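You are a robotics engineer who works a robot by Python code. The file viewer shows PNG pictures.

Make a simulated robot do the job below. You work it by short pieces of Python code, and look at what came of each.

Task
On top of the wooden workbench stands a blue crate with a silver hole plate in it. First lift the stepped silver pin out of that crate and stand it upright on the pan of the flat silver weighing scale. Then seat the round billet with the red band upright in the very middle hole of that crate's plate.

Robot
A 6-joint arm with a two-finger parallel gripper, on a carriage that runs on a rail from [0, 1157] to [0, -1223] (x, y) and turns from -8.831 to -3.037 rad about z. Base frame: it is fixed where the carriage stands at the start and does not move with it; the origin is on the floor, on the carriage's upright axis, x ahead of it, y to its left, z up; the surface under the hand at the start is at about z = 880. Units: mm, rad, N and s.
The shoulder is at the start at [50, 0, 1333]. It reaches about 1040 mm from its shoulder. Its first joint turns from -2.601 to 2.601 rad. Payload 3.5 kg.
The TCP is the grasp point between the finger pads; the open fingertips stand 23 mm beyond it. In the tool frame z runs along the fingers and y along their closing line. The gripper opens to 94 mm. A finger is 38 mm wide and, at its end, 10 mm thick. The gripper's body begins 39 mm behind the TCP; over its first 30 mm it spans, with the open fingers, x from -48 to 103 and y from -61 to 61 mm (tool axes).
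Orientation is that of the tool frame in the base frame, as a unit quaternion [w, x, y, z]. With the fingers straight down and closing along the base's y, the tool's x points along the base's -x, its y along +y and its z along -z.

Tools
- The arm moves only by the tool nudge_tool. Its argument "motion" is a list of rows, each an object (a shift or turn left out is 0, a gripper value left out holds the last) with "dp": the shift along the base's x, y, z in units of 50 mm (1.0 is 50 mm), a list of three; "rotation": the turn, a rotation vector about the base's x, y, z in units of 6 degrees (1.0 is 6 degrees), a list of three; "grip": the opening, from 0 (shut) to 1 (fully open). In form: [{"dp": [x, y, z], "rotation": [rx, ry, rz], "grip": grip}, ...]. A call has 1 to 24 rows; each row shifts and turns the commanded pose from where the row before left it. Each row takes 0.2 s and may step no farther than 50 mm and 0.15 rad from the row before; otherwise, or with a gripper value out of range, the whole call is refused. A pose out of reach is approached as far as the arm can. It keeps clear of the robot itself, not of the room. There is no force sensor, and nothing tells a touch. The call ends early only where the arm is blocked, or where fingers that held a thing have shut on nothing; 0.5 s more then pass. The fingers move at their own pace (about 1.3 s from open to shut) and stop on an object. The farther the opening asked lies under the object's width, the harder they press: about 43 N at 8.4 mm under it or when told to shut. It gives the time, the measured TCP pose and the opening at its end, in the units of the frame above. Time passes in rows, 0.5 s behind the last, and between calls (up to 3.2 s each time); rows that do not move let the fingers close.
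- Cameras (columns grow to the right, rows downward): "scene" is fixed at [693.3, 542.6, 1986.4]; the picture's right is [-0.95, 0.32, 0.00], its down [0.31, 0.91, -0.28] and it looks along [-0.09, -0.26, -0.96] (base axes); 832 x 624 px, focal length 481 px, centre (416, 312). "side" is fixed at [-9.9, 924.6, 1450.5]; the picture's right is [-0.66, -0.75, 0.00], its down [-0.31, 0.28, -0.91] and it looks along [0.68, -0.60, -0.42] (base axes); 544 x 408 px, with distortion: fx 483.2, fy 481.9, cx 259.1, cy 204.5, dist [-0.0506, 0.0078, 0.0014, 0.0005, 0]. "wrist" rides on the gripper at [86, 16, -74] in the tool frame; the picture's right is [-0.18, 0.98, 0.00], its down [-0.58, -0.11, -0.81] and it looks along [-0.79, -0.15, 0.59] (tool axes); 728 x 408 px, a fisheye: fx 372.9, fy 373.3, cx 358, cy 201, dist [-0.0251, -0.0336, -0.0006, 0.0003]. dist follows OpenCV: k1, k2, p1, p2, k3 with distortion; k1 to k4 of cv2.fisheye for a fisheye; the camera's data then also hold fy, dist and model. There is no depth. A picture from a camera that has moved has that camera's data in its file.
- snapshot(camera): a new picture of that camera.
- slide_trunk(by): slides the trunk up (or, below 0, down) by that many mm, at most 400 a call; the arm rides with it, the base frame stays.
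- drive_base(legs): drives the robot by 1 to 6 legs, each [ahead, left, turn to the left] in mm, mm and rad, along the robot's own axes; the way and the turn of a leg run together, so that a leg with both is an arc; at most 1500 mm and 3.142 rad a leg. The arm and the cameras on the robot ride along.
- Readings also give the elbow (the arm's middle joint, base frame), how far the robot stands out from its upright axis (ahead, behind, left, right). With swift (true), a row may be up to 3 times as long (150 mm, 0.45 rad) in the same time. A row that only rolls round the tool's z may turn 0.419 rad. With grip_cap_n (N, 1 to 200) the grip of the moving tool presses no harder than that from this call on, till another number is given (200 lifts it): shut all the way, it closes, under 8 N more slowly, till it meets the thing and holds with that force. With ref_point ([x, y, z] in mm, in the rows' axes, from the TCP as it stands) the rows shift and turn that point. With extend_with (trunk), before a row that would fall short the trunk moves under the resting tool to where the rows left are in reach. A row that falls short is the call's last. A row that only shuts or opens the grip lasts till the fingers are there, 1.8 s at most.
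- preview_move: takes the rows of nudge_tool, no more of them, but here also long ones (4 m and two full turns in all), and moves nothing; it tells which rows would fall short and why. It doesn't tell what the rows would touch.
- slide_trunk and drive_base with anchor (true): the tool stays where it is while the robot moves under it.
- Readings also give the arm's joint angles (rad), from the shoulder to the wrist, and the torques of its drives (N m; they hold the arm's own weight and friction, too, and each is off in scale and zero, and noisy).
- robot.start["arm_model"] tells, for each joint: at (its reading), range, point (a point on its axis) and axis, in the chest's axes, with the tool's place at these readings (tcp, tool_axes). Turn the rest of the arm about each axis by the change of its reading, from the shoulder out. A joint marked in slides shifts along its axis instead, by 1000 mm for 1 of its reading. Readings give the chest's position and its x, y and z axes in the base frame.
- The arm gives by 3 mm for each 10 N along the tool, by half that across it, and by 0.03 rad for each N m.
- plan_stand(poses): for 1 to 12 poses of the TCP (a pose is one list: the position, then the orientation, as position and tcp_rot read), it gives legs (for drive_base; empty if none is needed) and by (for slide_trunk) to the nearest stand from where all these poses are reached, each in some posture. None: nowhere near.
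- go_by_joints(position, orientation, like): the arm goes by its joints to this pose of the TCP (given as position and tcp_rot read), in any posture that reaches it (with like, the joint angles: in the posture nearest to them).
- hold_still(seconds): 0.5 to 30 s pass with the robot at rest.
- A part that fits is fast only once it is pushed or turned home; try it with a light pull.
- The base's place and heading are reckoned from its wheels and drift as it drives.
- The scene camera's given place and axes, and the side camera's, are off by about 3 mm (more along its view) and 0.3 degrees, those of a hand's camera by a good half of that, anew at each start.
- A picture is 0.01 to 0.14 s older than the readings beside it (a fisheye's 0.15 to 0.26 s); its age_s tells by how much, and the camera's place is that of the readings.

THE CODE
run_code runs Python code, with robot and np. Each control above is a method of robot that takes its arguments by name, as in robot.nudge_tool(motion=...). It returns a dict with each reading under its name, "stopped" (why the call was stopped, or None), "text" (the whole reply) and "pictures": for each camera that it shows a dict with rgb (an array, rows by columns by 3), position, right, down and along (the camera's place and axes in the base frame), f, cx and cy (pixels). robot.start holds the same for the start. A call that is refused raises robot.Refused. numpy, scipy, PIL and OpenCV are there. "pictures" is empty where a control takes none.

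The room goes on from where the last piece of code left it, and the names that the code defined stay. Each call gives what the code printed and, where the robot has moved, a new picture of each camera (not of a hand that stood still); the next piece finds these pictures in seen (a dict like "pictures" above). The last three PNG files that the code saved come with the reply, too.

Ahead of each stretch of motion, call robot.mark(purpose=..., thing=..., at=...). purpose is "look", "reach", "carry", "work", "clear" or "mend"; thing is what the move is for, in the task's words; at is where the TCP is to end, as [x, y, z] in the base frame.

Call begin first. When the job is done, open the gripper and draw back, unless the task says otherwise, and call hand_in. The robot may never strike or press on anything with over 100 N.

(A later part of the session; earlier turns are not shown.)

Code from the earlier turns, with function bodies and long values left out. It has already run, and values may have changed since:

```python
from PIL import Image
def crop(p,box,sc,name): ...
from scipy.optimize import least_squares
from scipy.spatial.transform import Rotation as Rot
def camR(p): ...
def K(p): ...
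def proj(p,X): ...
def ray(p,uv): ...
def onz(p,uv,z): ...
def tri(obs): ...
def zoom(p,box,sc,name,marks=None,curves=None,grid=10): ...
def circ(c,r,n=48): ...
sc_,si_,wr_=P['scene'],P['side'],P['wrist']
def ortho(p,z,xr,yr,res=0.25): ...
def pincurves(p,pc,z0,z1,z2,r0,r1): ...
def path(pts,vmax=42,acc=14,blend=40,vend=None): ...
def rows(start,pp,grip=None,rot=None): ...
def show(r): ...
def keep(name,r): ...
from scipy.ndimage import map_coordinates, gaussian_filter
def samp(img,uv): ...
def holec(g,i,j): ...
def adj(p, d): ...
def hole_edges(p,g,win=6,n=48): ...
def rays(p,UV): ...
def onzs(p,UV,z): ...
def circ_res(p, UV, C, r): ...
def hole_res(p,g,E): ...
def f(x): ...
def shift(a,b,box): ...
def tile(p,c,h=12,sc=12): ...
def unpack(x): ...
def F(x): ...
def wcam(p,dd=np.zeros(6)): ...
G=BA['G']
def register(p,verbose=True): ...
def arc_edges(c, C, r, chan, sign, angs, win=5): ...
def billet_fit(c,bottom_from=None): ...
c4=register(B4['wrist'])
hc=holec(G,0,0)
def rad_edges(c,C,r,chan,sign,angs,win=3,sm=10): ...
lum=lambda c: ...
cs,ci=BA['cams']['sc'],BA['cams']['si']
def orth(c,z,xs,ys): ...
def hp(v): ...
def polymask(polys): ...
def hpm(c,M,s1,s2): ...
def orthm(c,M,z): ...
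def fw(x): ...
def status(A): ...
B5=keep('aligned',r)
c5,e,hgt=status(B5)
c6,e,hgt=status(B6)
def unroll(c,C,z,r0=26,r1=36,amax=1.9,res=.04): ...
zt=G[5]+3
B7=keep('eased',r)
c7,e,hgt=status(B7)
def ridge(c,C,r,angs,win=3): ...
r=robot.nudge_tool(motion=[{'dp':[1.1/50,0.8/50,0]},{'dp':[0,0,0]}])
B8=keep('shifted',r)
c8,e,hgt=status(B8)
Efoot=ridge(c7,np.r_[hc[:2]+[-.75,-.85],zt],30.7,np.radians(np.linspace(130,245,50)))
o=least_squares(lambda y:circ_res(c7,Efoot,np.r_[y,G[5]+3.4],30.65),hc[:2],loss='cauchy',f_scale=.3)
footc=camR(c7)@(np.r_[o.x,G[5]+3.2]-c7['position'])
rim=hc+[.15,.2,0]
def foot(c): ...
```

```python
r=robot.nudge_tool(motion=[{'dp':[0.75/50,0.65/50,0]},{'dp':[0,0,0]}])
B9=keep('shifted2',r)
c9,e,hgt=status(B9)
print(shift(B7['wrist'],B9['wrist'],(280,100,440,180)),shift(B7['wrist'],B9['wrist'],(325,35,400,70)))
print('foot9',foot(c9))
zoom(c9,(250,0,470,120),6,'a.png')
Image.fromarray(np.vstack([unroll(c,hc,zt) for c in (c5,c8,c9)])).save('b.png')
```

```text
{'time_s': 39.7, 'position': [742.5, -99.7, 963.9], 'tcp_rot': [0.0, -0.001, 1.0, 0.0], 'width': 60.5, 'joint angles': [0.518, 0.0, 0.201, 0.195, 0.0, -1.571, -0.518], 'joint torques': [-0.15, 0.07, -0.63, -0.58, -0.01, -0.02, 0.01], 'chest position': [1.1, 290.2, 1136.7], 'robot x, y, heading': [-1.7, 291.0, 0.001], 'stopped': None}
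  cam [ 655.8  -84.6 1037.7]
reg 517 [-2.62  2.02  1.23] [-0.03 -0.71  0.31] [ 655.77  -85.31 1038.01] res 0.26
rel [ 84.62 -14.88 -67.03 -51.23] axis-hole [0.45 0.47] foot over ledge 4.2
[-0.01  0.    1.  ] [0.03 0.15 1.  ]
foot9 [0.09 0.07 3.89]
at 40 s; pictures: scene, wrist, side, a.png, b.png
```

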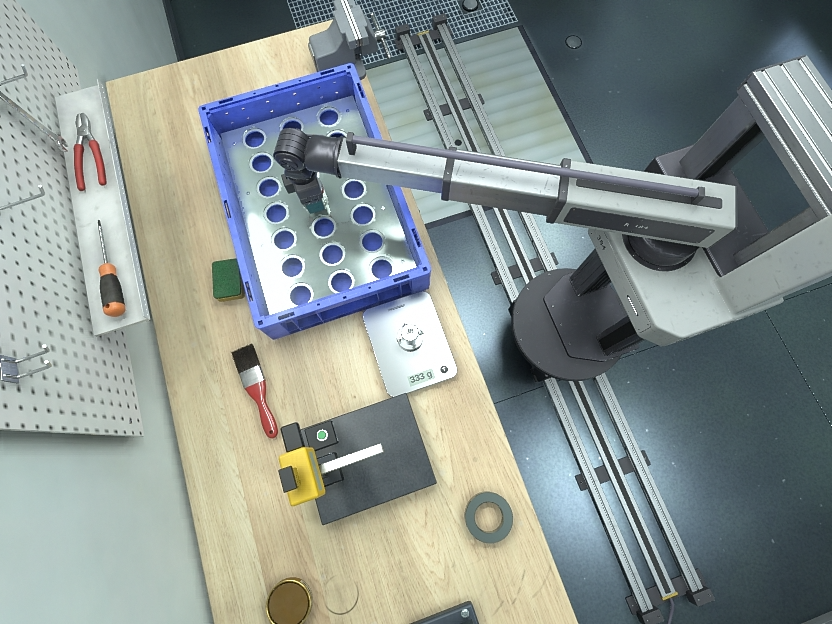

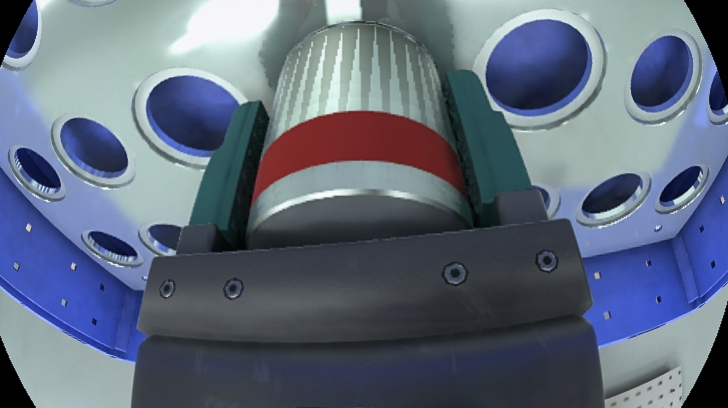

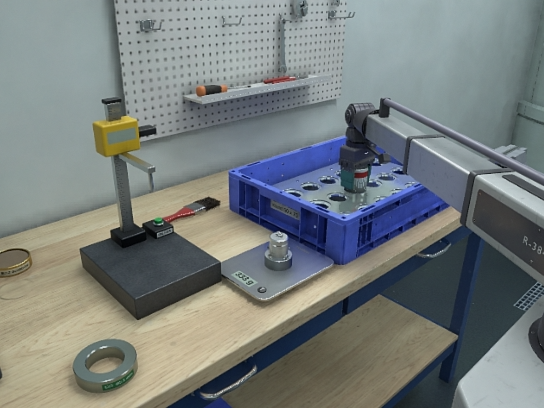

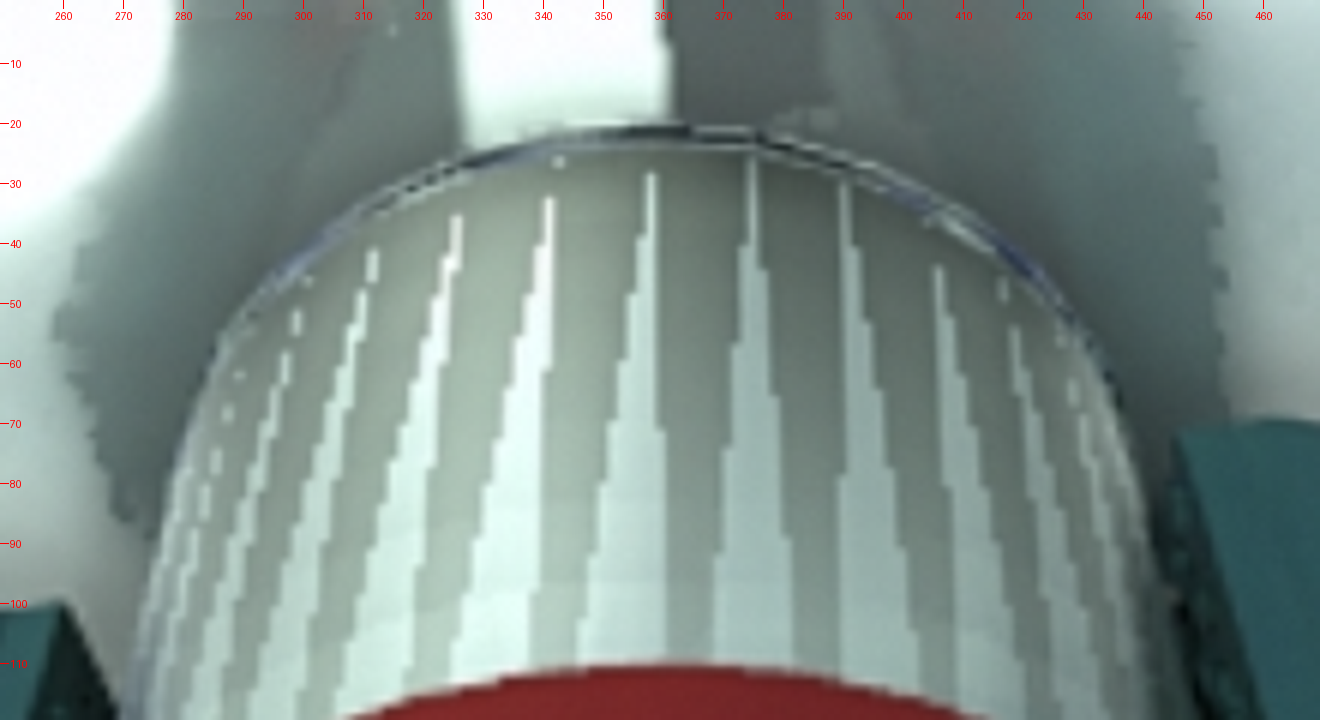

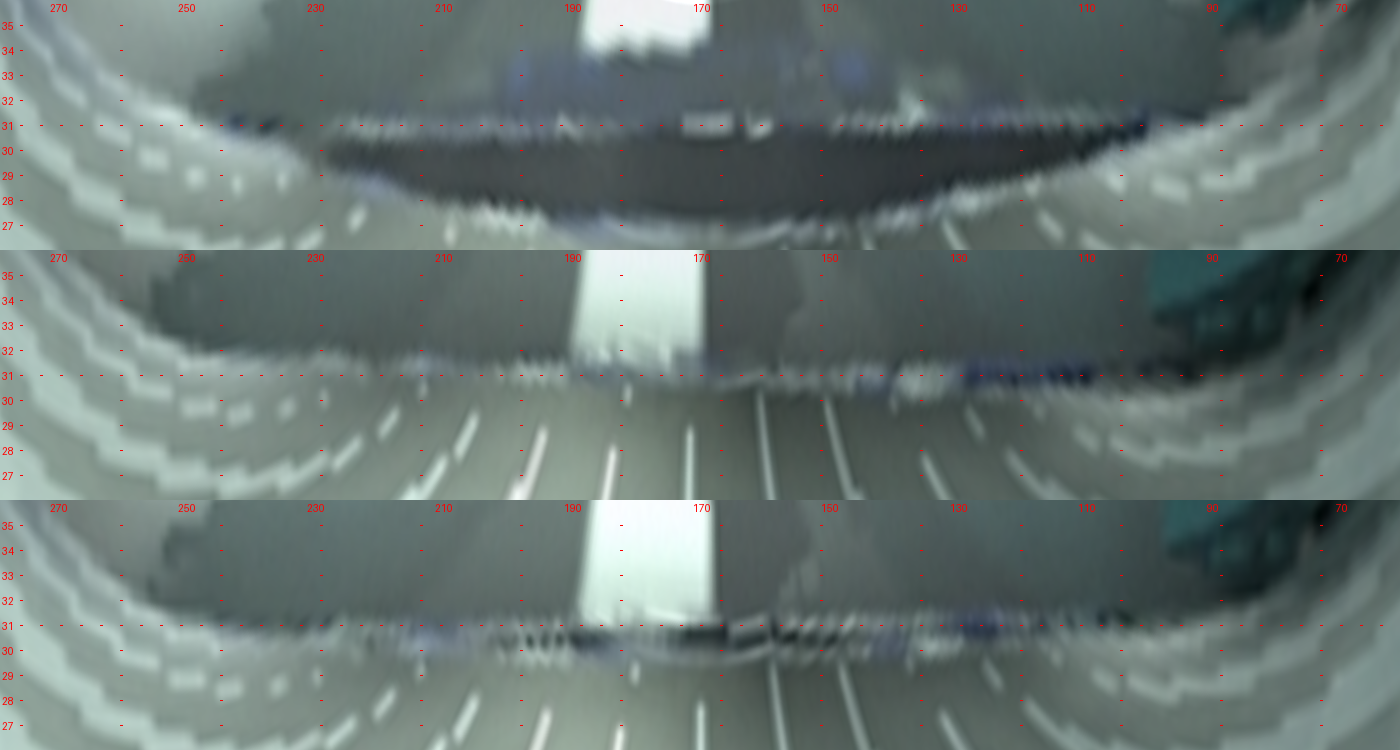

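```python
robot.mark(purpose='carry',thing='round billet with the red band',at=[742.3,-101,960])
r=robot.slide_trunk(by=-2.0); show(r)
r=robot.hold_still(seconds=0.5)
B10=keep('enter',r)
c10,e,hgt=status(B10)
print(shift(B7['wrist'],B10['wrist'],(280,100,440,180)),shift(B7['wrist'],B10['wrist'],(325,35,400,70)))
print('foot10',foot(c10))
zoom(c10,(250,0,470,120),6,'a.png')
Image.fromarray(np.vstack([unroll(c,hc,zt) for c in (c5,c9,c10)])).save('b.png')
```

```text
{'time_s': 40.2, 'position': [741.8, -100.6, 963.3], 'tcp_rot': [0.002, 0.0, 1.0, 0.007], 'width': 60.5, 'joint angles': [0.522, 0.0, 0.201, 0.195, 0.014, -1.573, -0.52], 'joint torques': [-1.29, 0.03, -3.34, -3.33, -0.14, -0.52, -0.1], 'chest position': [-1.3, 290.1, 1134.7], 'robot x, y, heading': [-1.7, 291.0, 0.001], 'stopped': None}
{'time_s': 40.7, 'position': [741.8, -100.7, 963.2], 'tcp_rot': [0.002, 0.0, 1.0, 0.008], 'width': 60.5, 'joint angles': [0.522, 0.0, 0.201, 0.197, 0.016, -1.574, -0.52], 'joint torques': [-1.51, 0.05, -3.59, -3.66, -0.06, -0.54, -0.08], 'chest position': [-1.4, 290.2, 1134.5], 'robot x, y, heading': [-1.7, 291.0, 0.001], 'stopped': None}
  cam [ 655.   -87.2 1036.9]
reg 504 [-0.93  2.95  1.4 ] [ 0.57  1.26 -0.1 ] [ 655.57  -85.94 1036.8 ] res 0.26
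rel [ 84.92 -14.46 -66.91 -51.13] axis-hole [0.54 0.27] foot over ledge 3.1
[-0.01  0.05  1.  ] [0.02 0.26 1.  ]
foot10 [0.46 0.99 2.92]
at 41 s; pictures: scene, wrist, side, a.png, b.png
```

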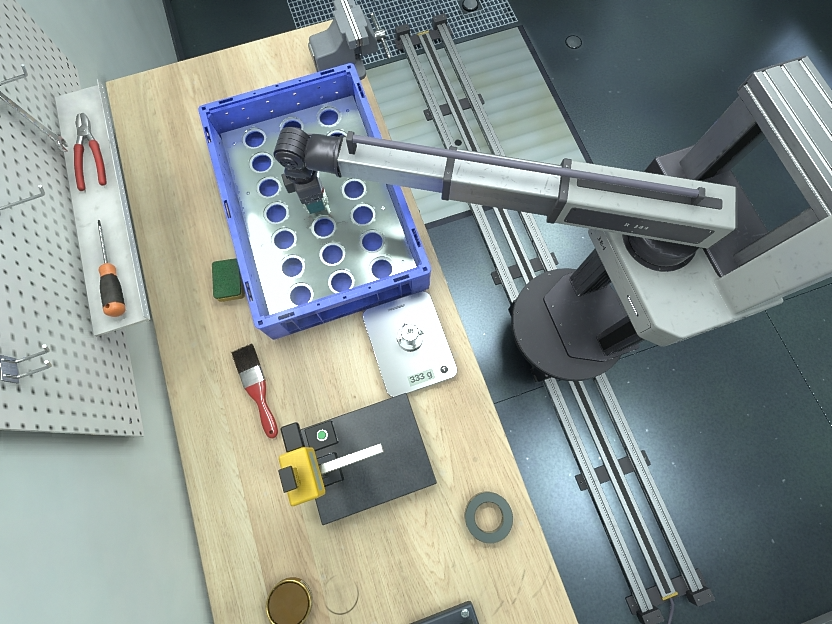

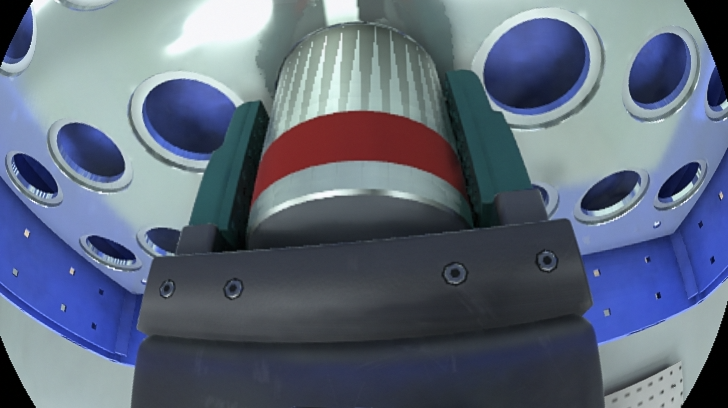

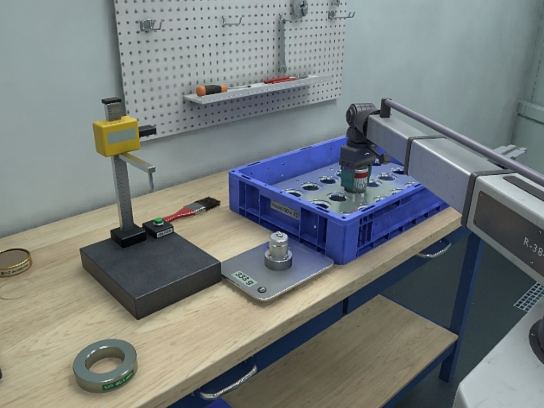

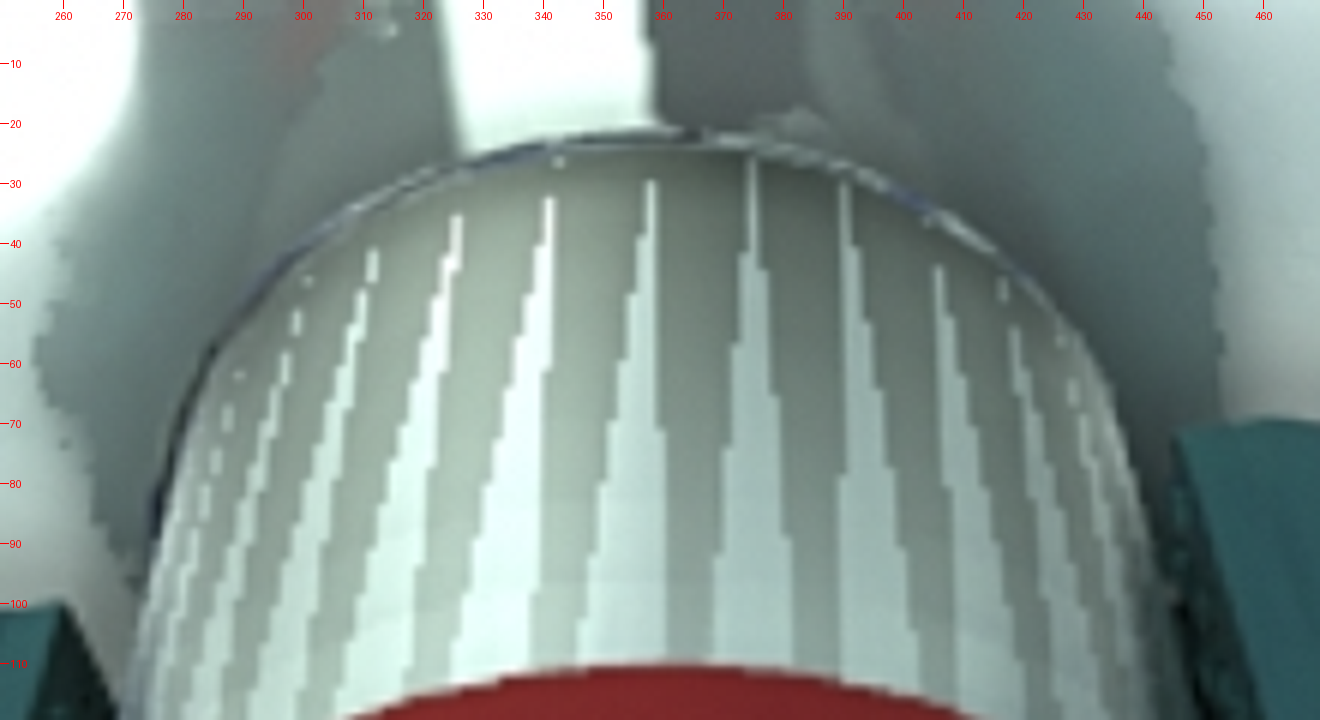

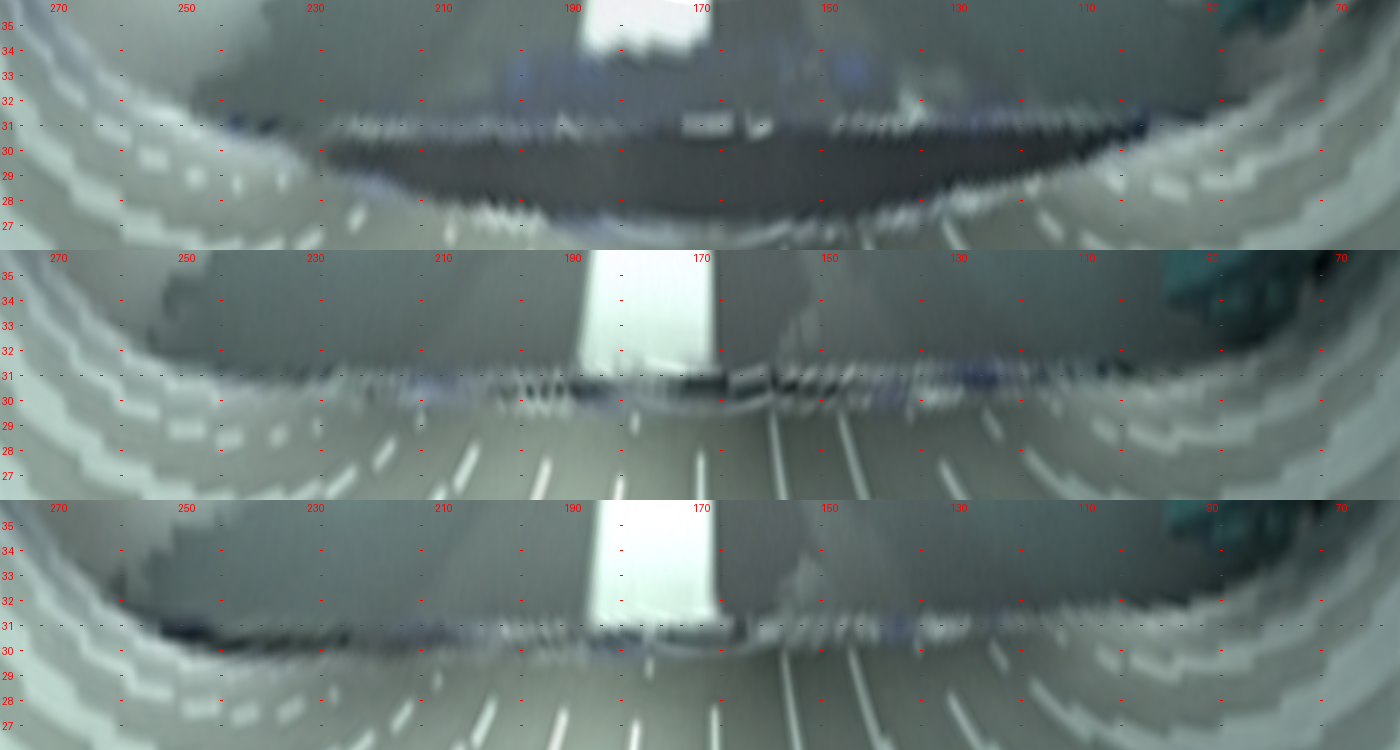

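```python
robot.mark(purpose='mend',thing='round billet with the red band',at=[741.8,-102,960])
def check(name,r):
    A=keep(name,r); c,e,h=status(A)
    print('slip',shift(B7['wrist'],A['wrist'],(280,100,440,180)),shift(B7['wrist'],A['wrist'],(325,35,400,70)))
    print('foot',foot(c),'tilt',Rot.from_matrix(camR(c).T@camR(c5)).as_rotvec()*1000)
    zoom(c,(250,0,470,120),6,'a.png'); return A,c
r=robot.nudge_tool(motion=[{'dp':[-0.3/50,-0.6/50,0]},{'dp':[-0.3/50,-0.6/50,0]},{'dp':[0,0,0]}])
B11,c11=check('slide',r)
```

```text
{'time_s': 41.4, 'position': [741.7, -100.8, 963.1], 'tcp_rot': [0.003, -0.001, 1.0, 0.011], 'width': 60.5, 'joint angles': [0.524, 0.0, 0.201, 0.197, 0.019, -1.576, -0.522], 'joint torques': [-0.1, 0.03, -2.98, -3.1, -0.59, -0.39, -0.06], 'chest position': [-1.3, 290.4, 1134.4], 'robot x, y, heading': [-1.7, 291.1, 0.001], 'stopped': None}
  cam [ 655.   -87.5 1036.8]
reg 491 [-0.95  2.83  0.94] [ 0.52  1.22 -0.12] [ 655.52  -86.28 1036.68] res 0.25
rel [ 84.93 -14.35 -66.91 -51.13] axis-hole [0.51 0.03] foot over ledge 2.98
slip [-0.04  0.12  1.  ] [0.08 0.6  0.99]
foot [0.44 0.99 2.78] tilt [18.41 -4.74 -2.44]
at 41 s; pictures: scene, wrist, side, a.png
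```

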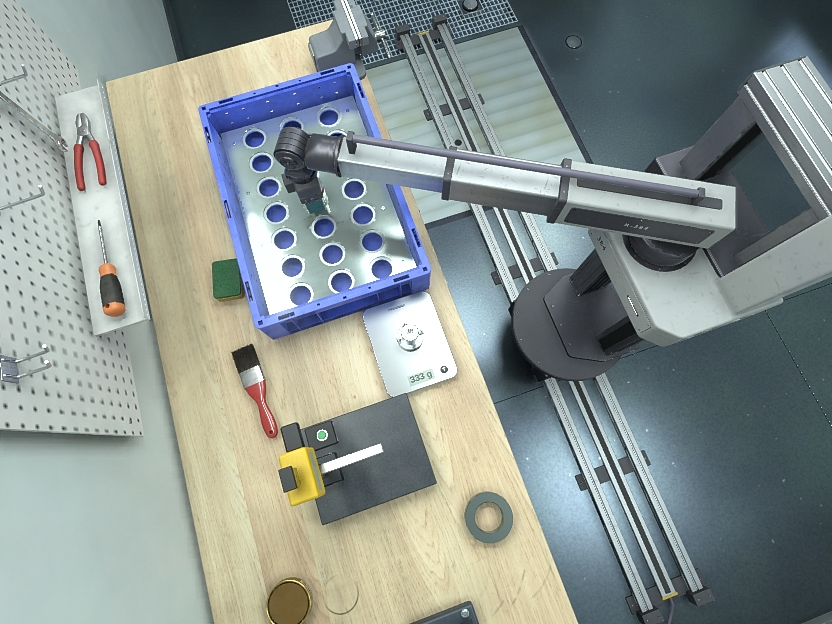

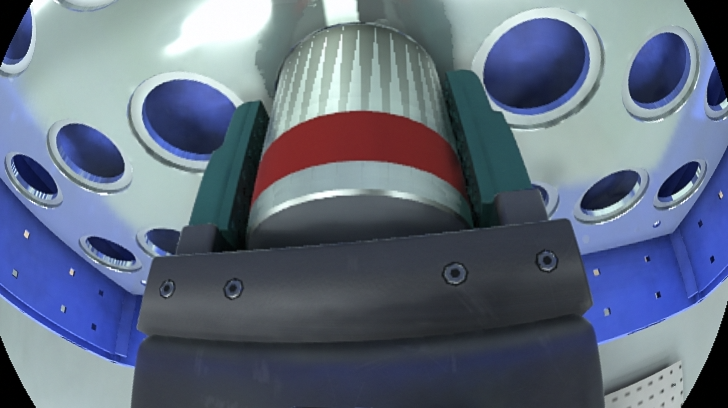

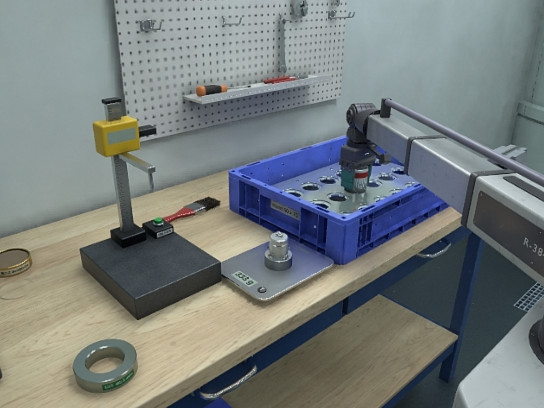

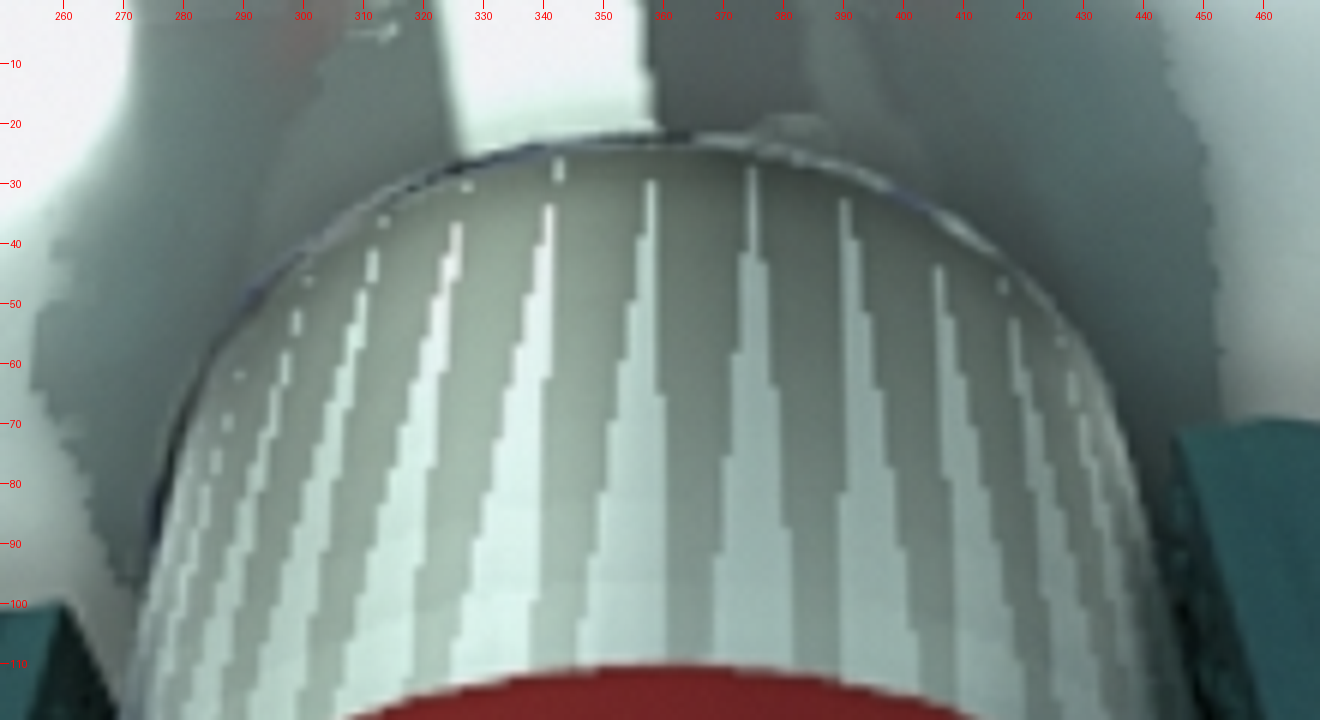

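```python
r=robot.nudge_tool(motion=[{'dp':[0.3/50,-1.2/50,0]}]*3+[{'dp':[0,0,0]}])
B12,c12=check('slide2',r)
```

```text
{'time_s': 42.4, 'position': [742.1, -104.6, 962.1], 'tcp_rot': [-0.001, -0.002, 1.0, 0.004], 'width': 60.5, 'joint angles': [0.524, 0.0, 0.201, 0.197, 0.007, -1.578, -0.522], 'joint torques': [3.9, 0.07, 4.47, 4.54, -1.0, 1.03, -0.04], 'chest position': [0.6, 290.5, 1134.6], 'robot x, y, heading': [-1.7, 291.1, 0.001], 'stopped': None}
  cam [ 655.9  -88.  1035.7]
reg 502 [  2.56  -7.23 -11.24] [-0.14  1.02  1.11] [ 655.76  -86.98 1036.81] res 0.28
rel [ 84.73 -13.95 -66.99 -51.17] axis-hole [ 0.54 -0.26] foot over ledge 3.05
slip [0.01 0.14 1.  ] [0.1  0.98 0.99]
foot [0.46 0.97 2.67] tilt [22.56 -2.57 -0.18]
at 42 s; pictures: scene, wrist, side, a.png
```

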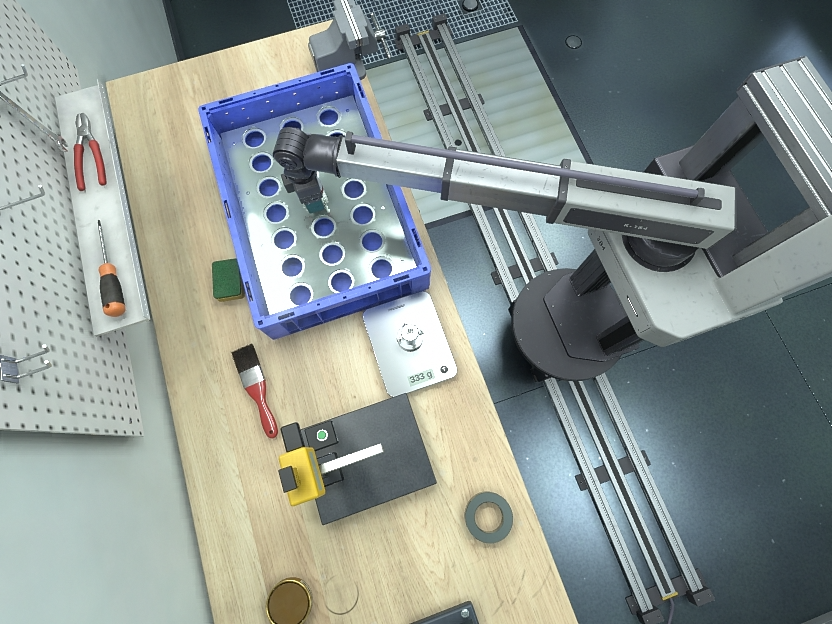

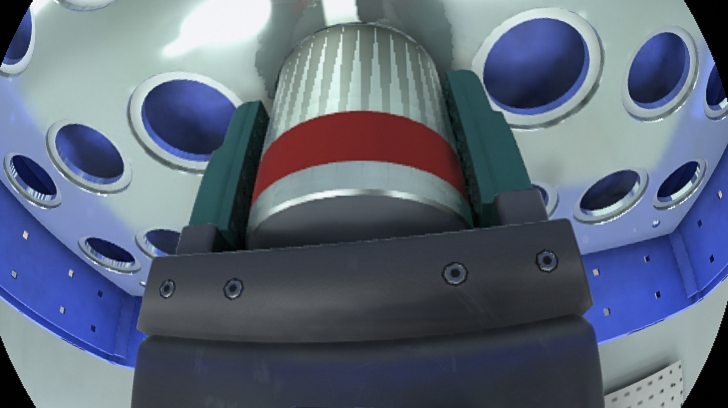

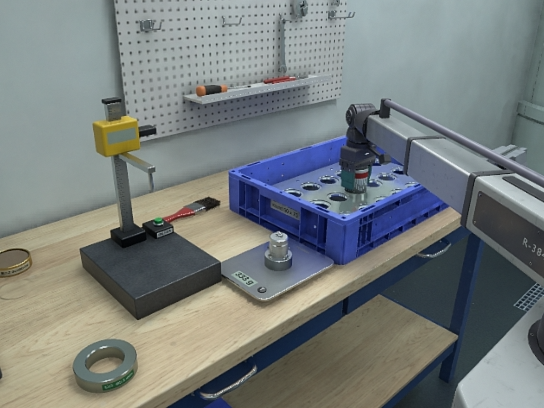

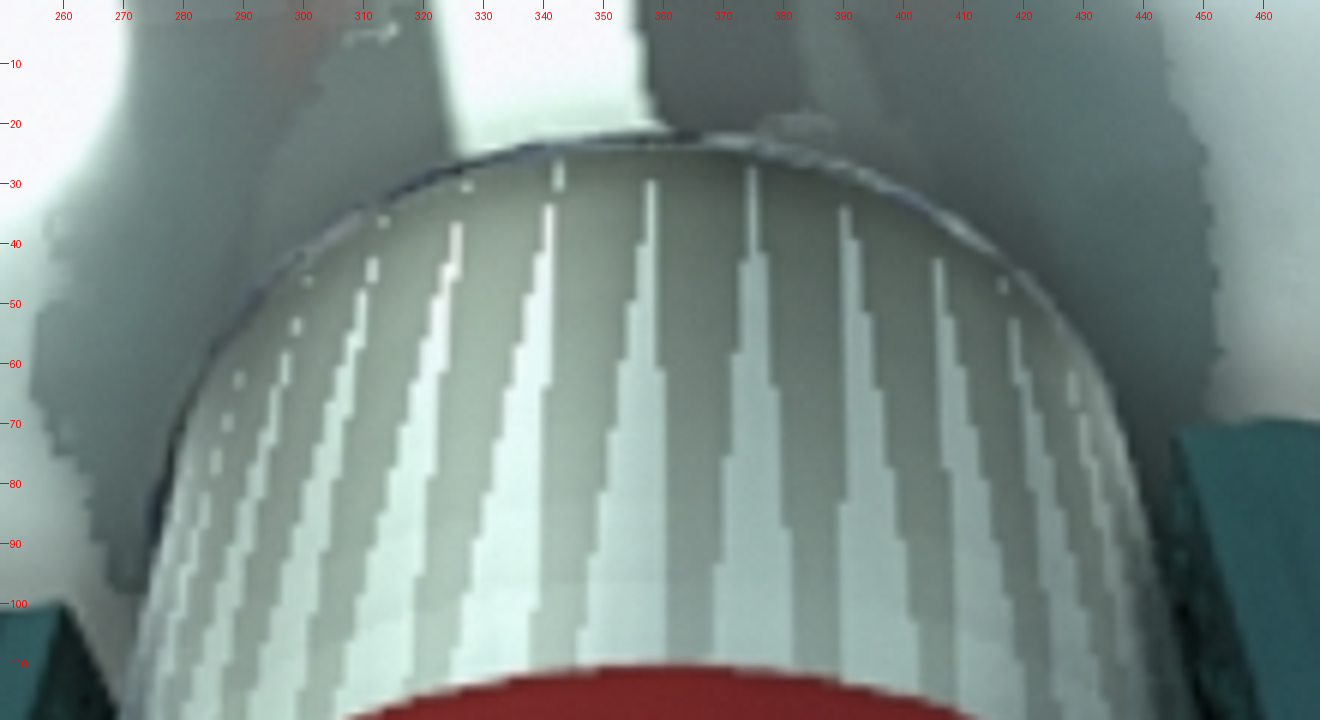

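```python
r=robot.hold_still(seconds=0.5)
B13,c13=check('slide2 settled',r)
Image.fromarray(np.vstack([unroll(c,hc,zt) for c in (c5,c12,c13)])).save('b.png')
```

```text
{'time_s': 42.9, 'position': [742.1, -104.7, 962.6], 'tcp_rot': [0.0, -0.002, 1.0, 0.005], 'width': 60.5, 'joint angles': [0.524, 0.0, 0.201, 0.197, 0.009, -1.578, -0.524], 'joint torques': [4.4, 0.05, 4.73, 4.81, -1.14, 0.93, -0.04], 'chest position': [0.4, 290.3, 1135.0], 'robot x, y, heading': [-1.7, 291.0, 0.001], 'stopped': None}
  cam [ 656.1  -88.8 1037. ]
reg 526 [-1.15  1.63  1.31] [ 0.71  1.58 -1.16] [ 656.81  -87.22 1035.84] res 0.26
rel [ 84.37 -14.49 -67.1  -51.26] axis-hole [ 1.23 -1.04] foot over ledge 1.97
slip [-0.03  0.12  1.  ] [0.13 1.34 0.99]
foot [ 0.91 -0.67  1.41] tilt [10.96  2.56 -0.99]
at 43 s; pictures: scene, wrist, side, a.png, b.png
```

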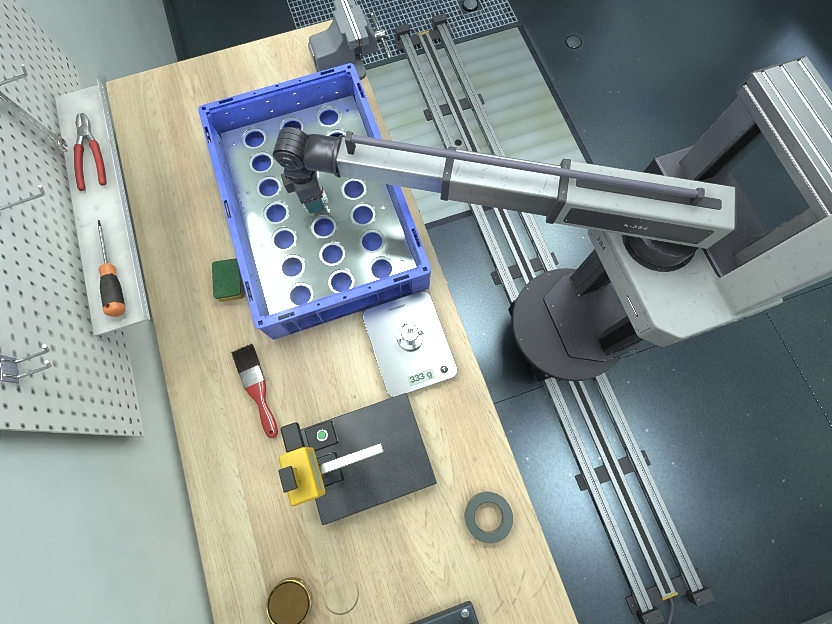

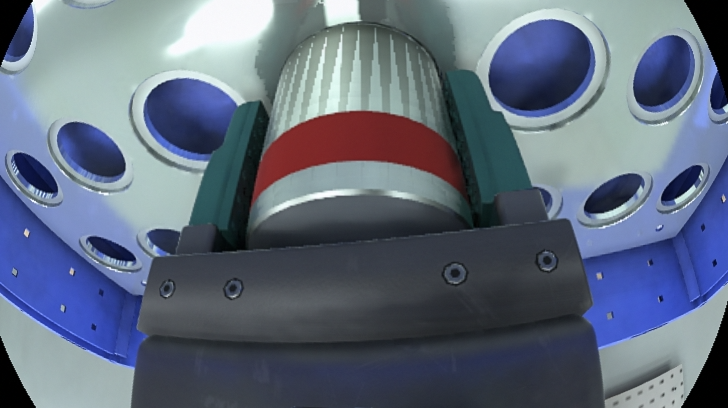

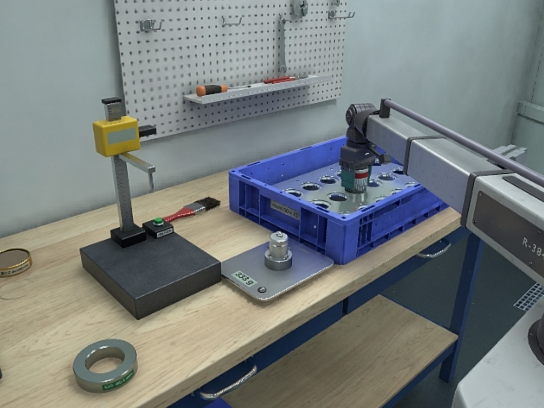

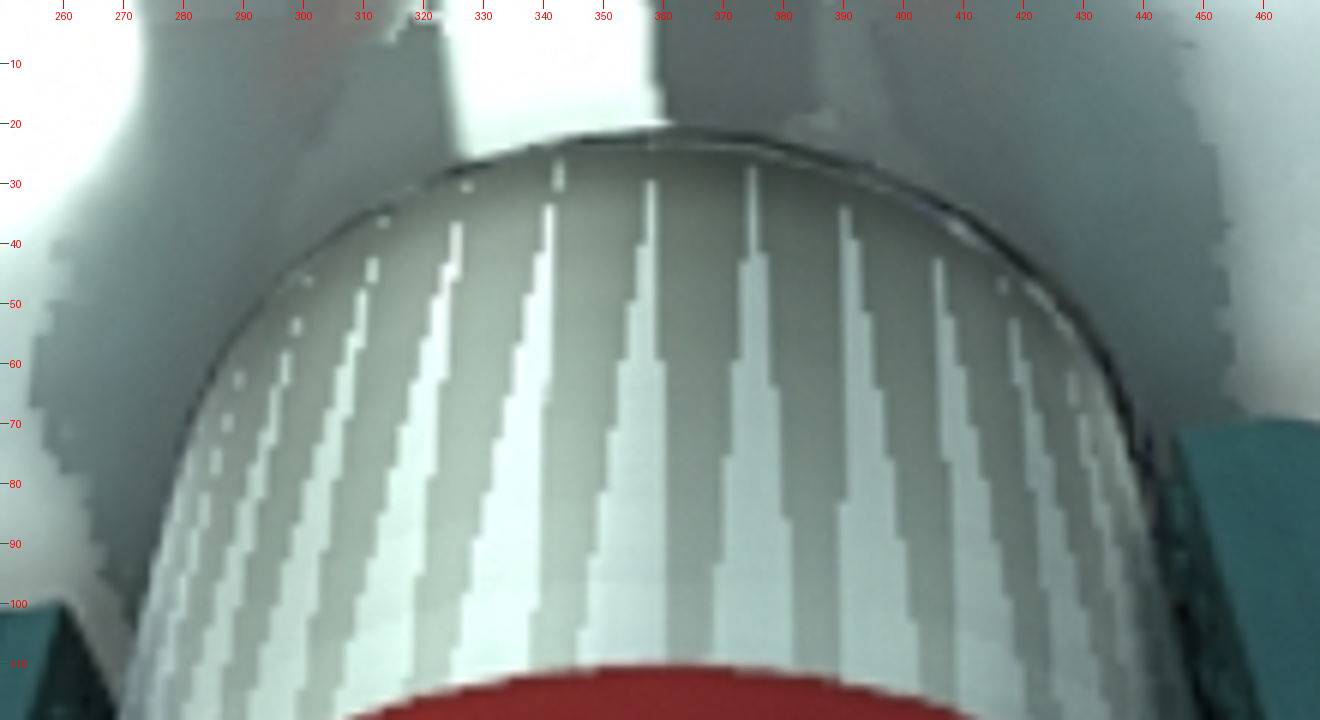

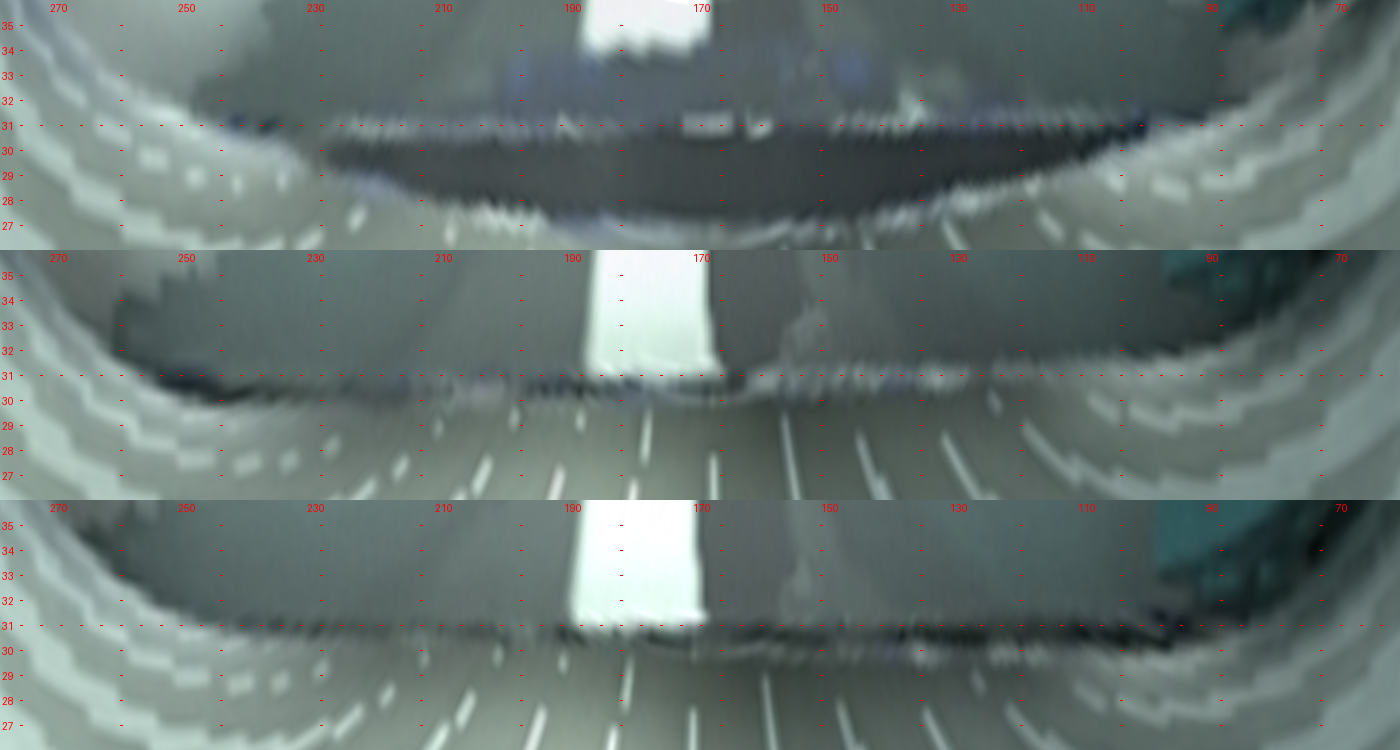

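```python
robot.mark(purpose='work',thing='round billet with the red band',at=[742,-101.5,960.3])
r=robot.nudge_tool(motion=[{'dp':[-0.05/50,2.05/50,0]}]*2); show(r)
r=robot.slide_trunk(by=-2.2); show(r)
r=robot.hold_still(seconds=0.5)
B14,c14=check('down',r)
```

```text
{'time_s': 43.6, 'position': [743.3, -102.2, 962.2], 'tcp_rot': [0.0, -0.002, 1.0, 0.0], 'width': 60.5, 'joint angles': [0.52, 0.0, 0.201, 0.195, 0.0, -1.569, -0.52], 'joint torques': [-0.43, 0.06, -0.22, -0.21, -0.04, -0.05, 0.03], 'chest position': [0.1, 290.8, 1134.5], 'robot x, y, heading': [-1.7, 290.9, 0.001], 'stopped': None}
{'time_s': 44.2, 'position': [742.8, -102.1, 958.8], 'tcp_rot': [0.004, -0.002, 1.0, 0.0], 'width': 60.5, 'joint angles': [0.52, 0.0, 0.201, 0.195, 0.003, -1.564, -0.52], 'joint torques': [-0.33, 0.06, 0.51, 0.47, 0.02, -0.08, -0.06], 'chest position': [0.1, 291.4, 1131.2], 'robot x, y, heading': [-1.7, 291.0, 0.001], 'stopped': None}
{'time_s': 44.7, 'position': [742.7, -102.1, 958.8], 'tcp_rot': [0.004, -0.002, 1.0, 0.0], 'width': 60.5, 'joint angles': [0.52, 0.0, 0.201, 0.195, 0.005, -1.564, -0.52], 'joint torques': [-0.48, 0.03, -0.17, -0.13, -0.03, -0.19, -0.01], 'chest position': [0.2, 291.3, 1131.3], 'robot x, y, heading': [-1.7, 291.0, 0.001], 'stopped': None}
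  cam [ 654.5  -86.  1033.6]
reg 466 [-2.58  3.67  2.94] [ 0.89  1.15 -0.44] [ 655.39  -84.85 1033.16] res 0.24
rel [ 85.42 -15.05 -66.82 -51.12] axis-hole [0.88 0.75] foot over ledge -0.48
slip [-0.02 -0.05  1.  ] [0.14 2.22 0.98]
foot [ 0.69  0.46 -0.19] tilt [-0.09 -7.94 -0.73]
at 45 s; pictures: scene, wrist, side, a.png
```

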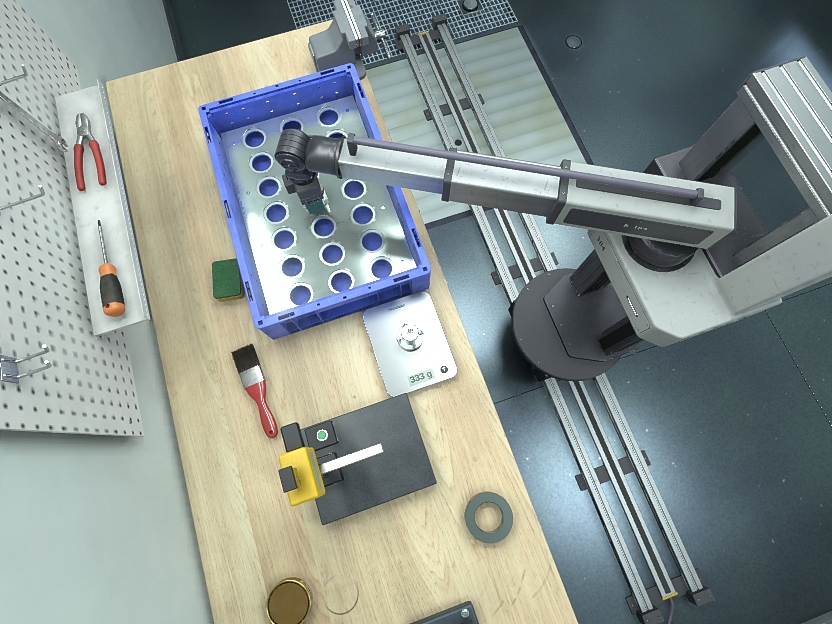

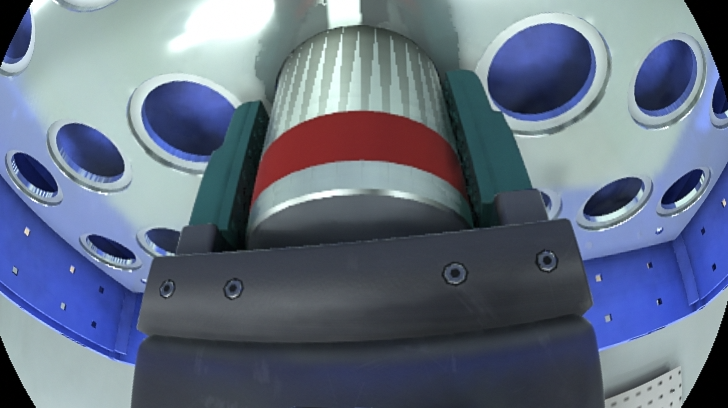

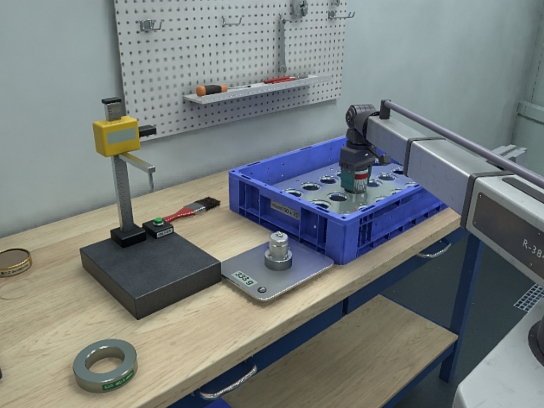

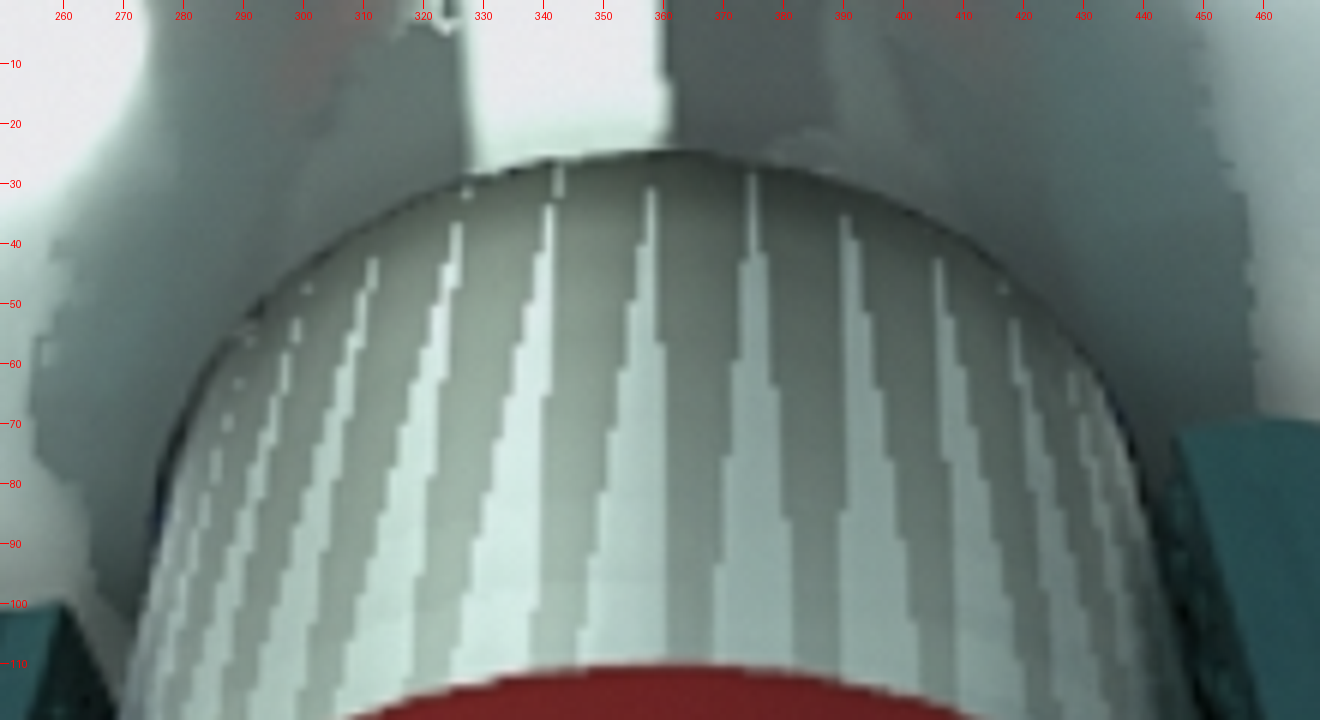

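```python
robot.mark(purpose='clear',thing='round billet with the red band',at=[742,-102,1130])
r=robot.nudge_tool(motion=[{'grip':1.0}])
B15=keep('released',r)
c15,e,hgt=status(B15)
assert r['width']>85 and abs(hgt)<1.5
zoom(c15,(200,0,530,250),4,'a.png',grid=20)
r=robot.slide_trunk(by=170); show(r)
r=robot.hold_still(seconds=0.5)
B16=keep('end',r)
top=np.r_[hc[:2],G[5]+70]
zoom(B16['side'],(215,130,425,310),6,'b.png',grid=20,curves=[proj(ci,circ(top,30))])
zoom(B16['scene'],(195,60,470,405),4,'c.png',grid=20,curves=[proj(cs,circ(top,30))])
for nm,box in [('crate',(250,305,300,340)),('crate2',(195,95,240,130)),('scale',(436,360,460,382)),('gauge',(275,420,345,510)),('ring',(460,488,518,546))]:
    print(nm,shift(sc_,B16['scene'],box))
```

```text
{'time_s': 45.9, 'position': [742.8, -102.1, 958.9], 'tcp_rot': [0.001, -0.002, 1.0, 0.002], 'width': 94.5, 'joint angles': [0.52, 0.0, 0.201, 0.195, 0.003, -1.571, -0.52], 'joint torques': [0.13, 0.03, 0.04, 0.0, 0.0, -0.03, 0.0], 'chest position': [-0.5, 290.0, 1130.6], 'robot x, y, heading': [-1.7, 291.0, 0.001], 'stopped': None}
  cam [ 655.4  -86.7 1031.9]
reg 376 [-0.96  2.35  2.64] [ 0.68  1.33 -0.03] [ 656.08  -85.37 1031.87] res 0.26
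rel [ 85.82 -15.02 -67.14 -51.7 ] axis-hole [1.97 0.26] foot over ledge -2.24
Traceback (most recent call last):
  File "code44", line 6, in <module>
    assert r['width']>85 and abs(hgt)<1.5
           ^^^^^^^^^^^^^^^^^^^^^^^^^^^^^^
AssertionError
at 46 s; pictures: scene, wrist, side
```

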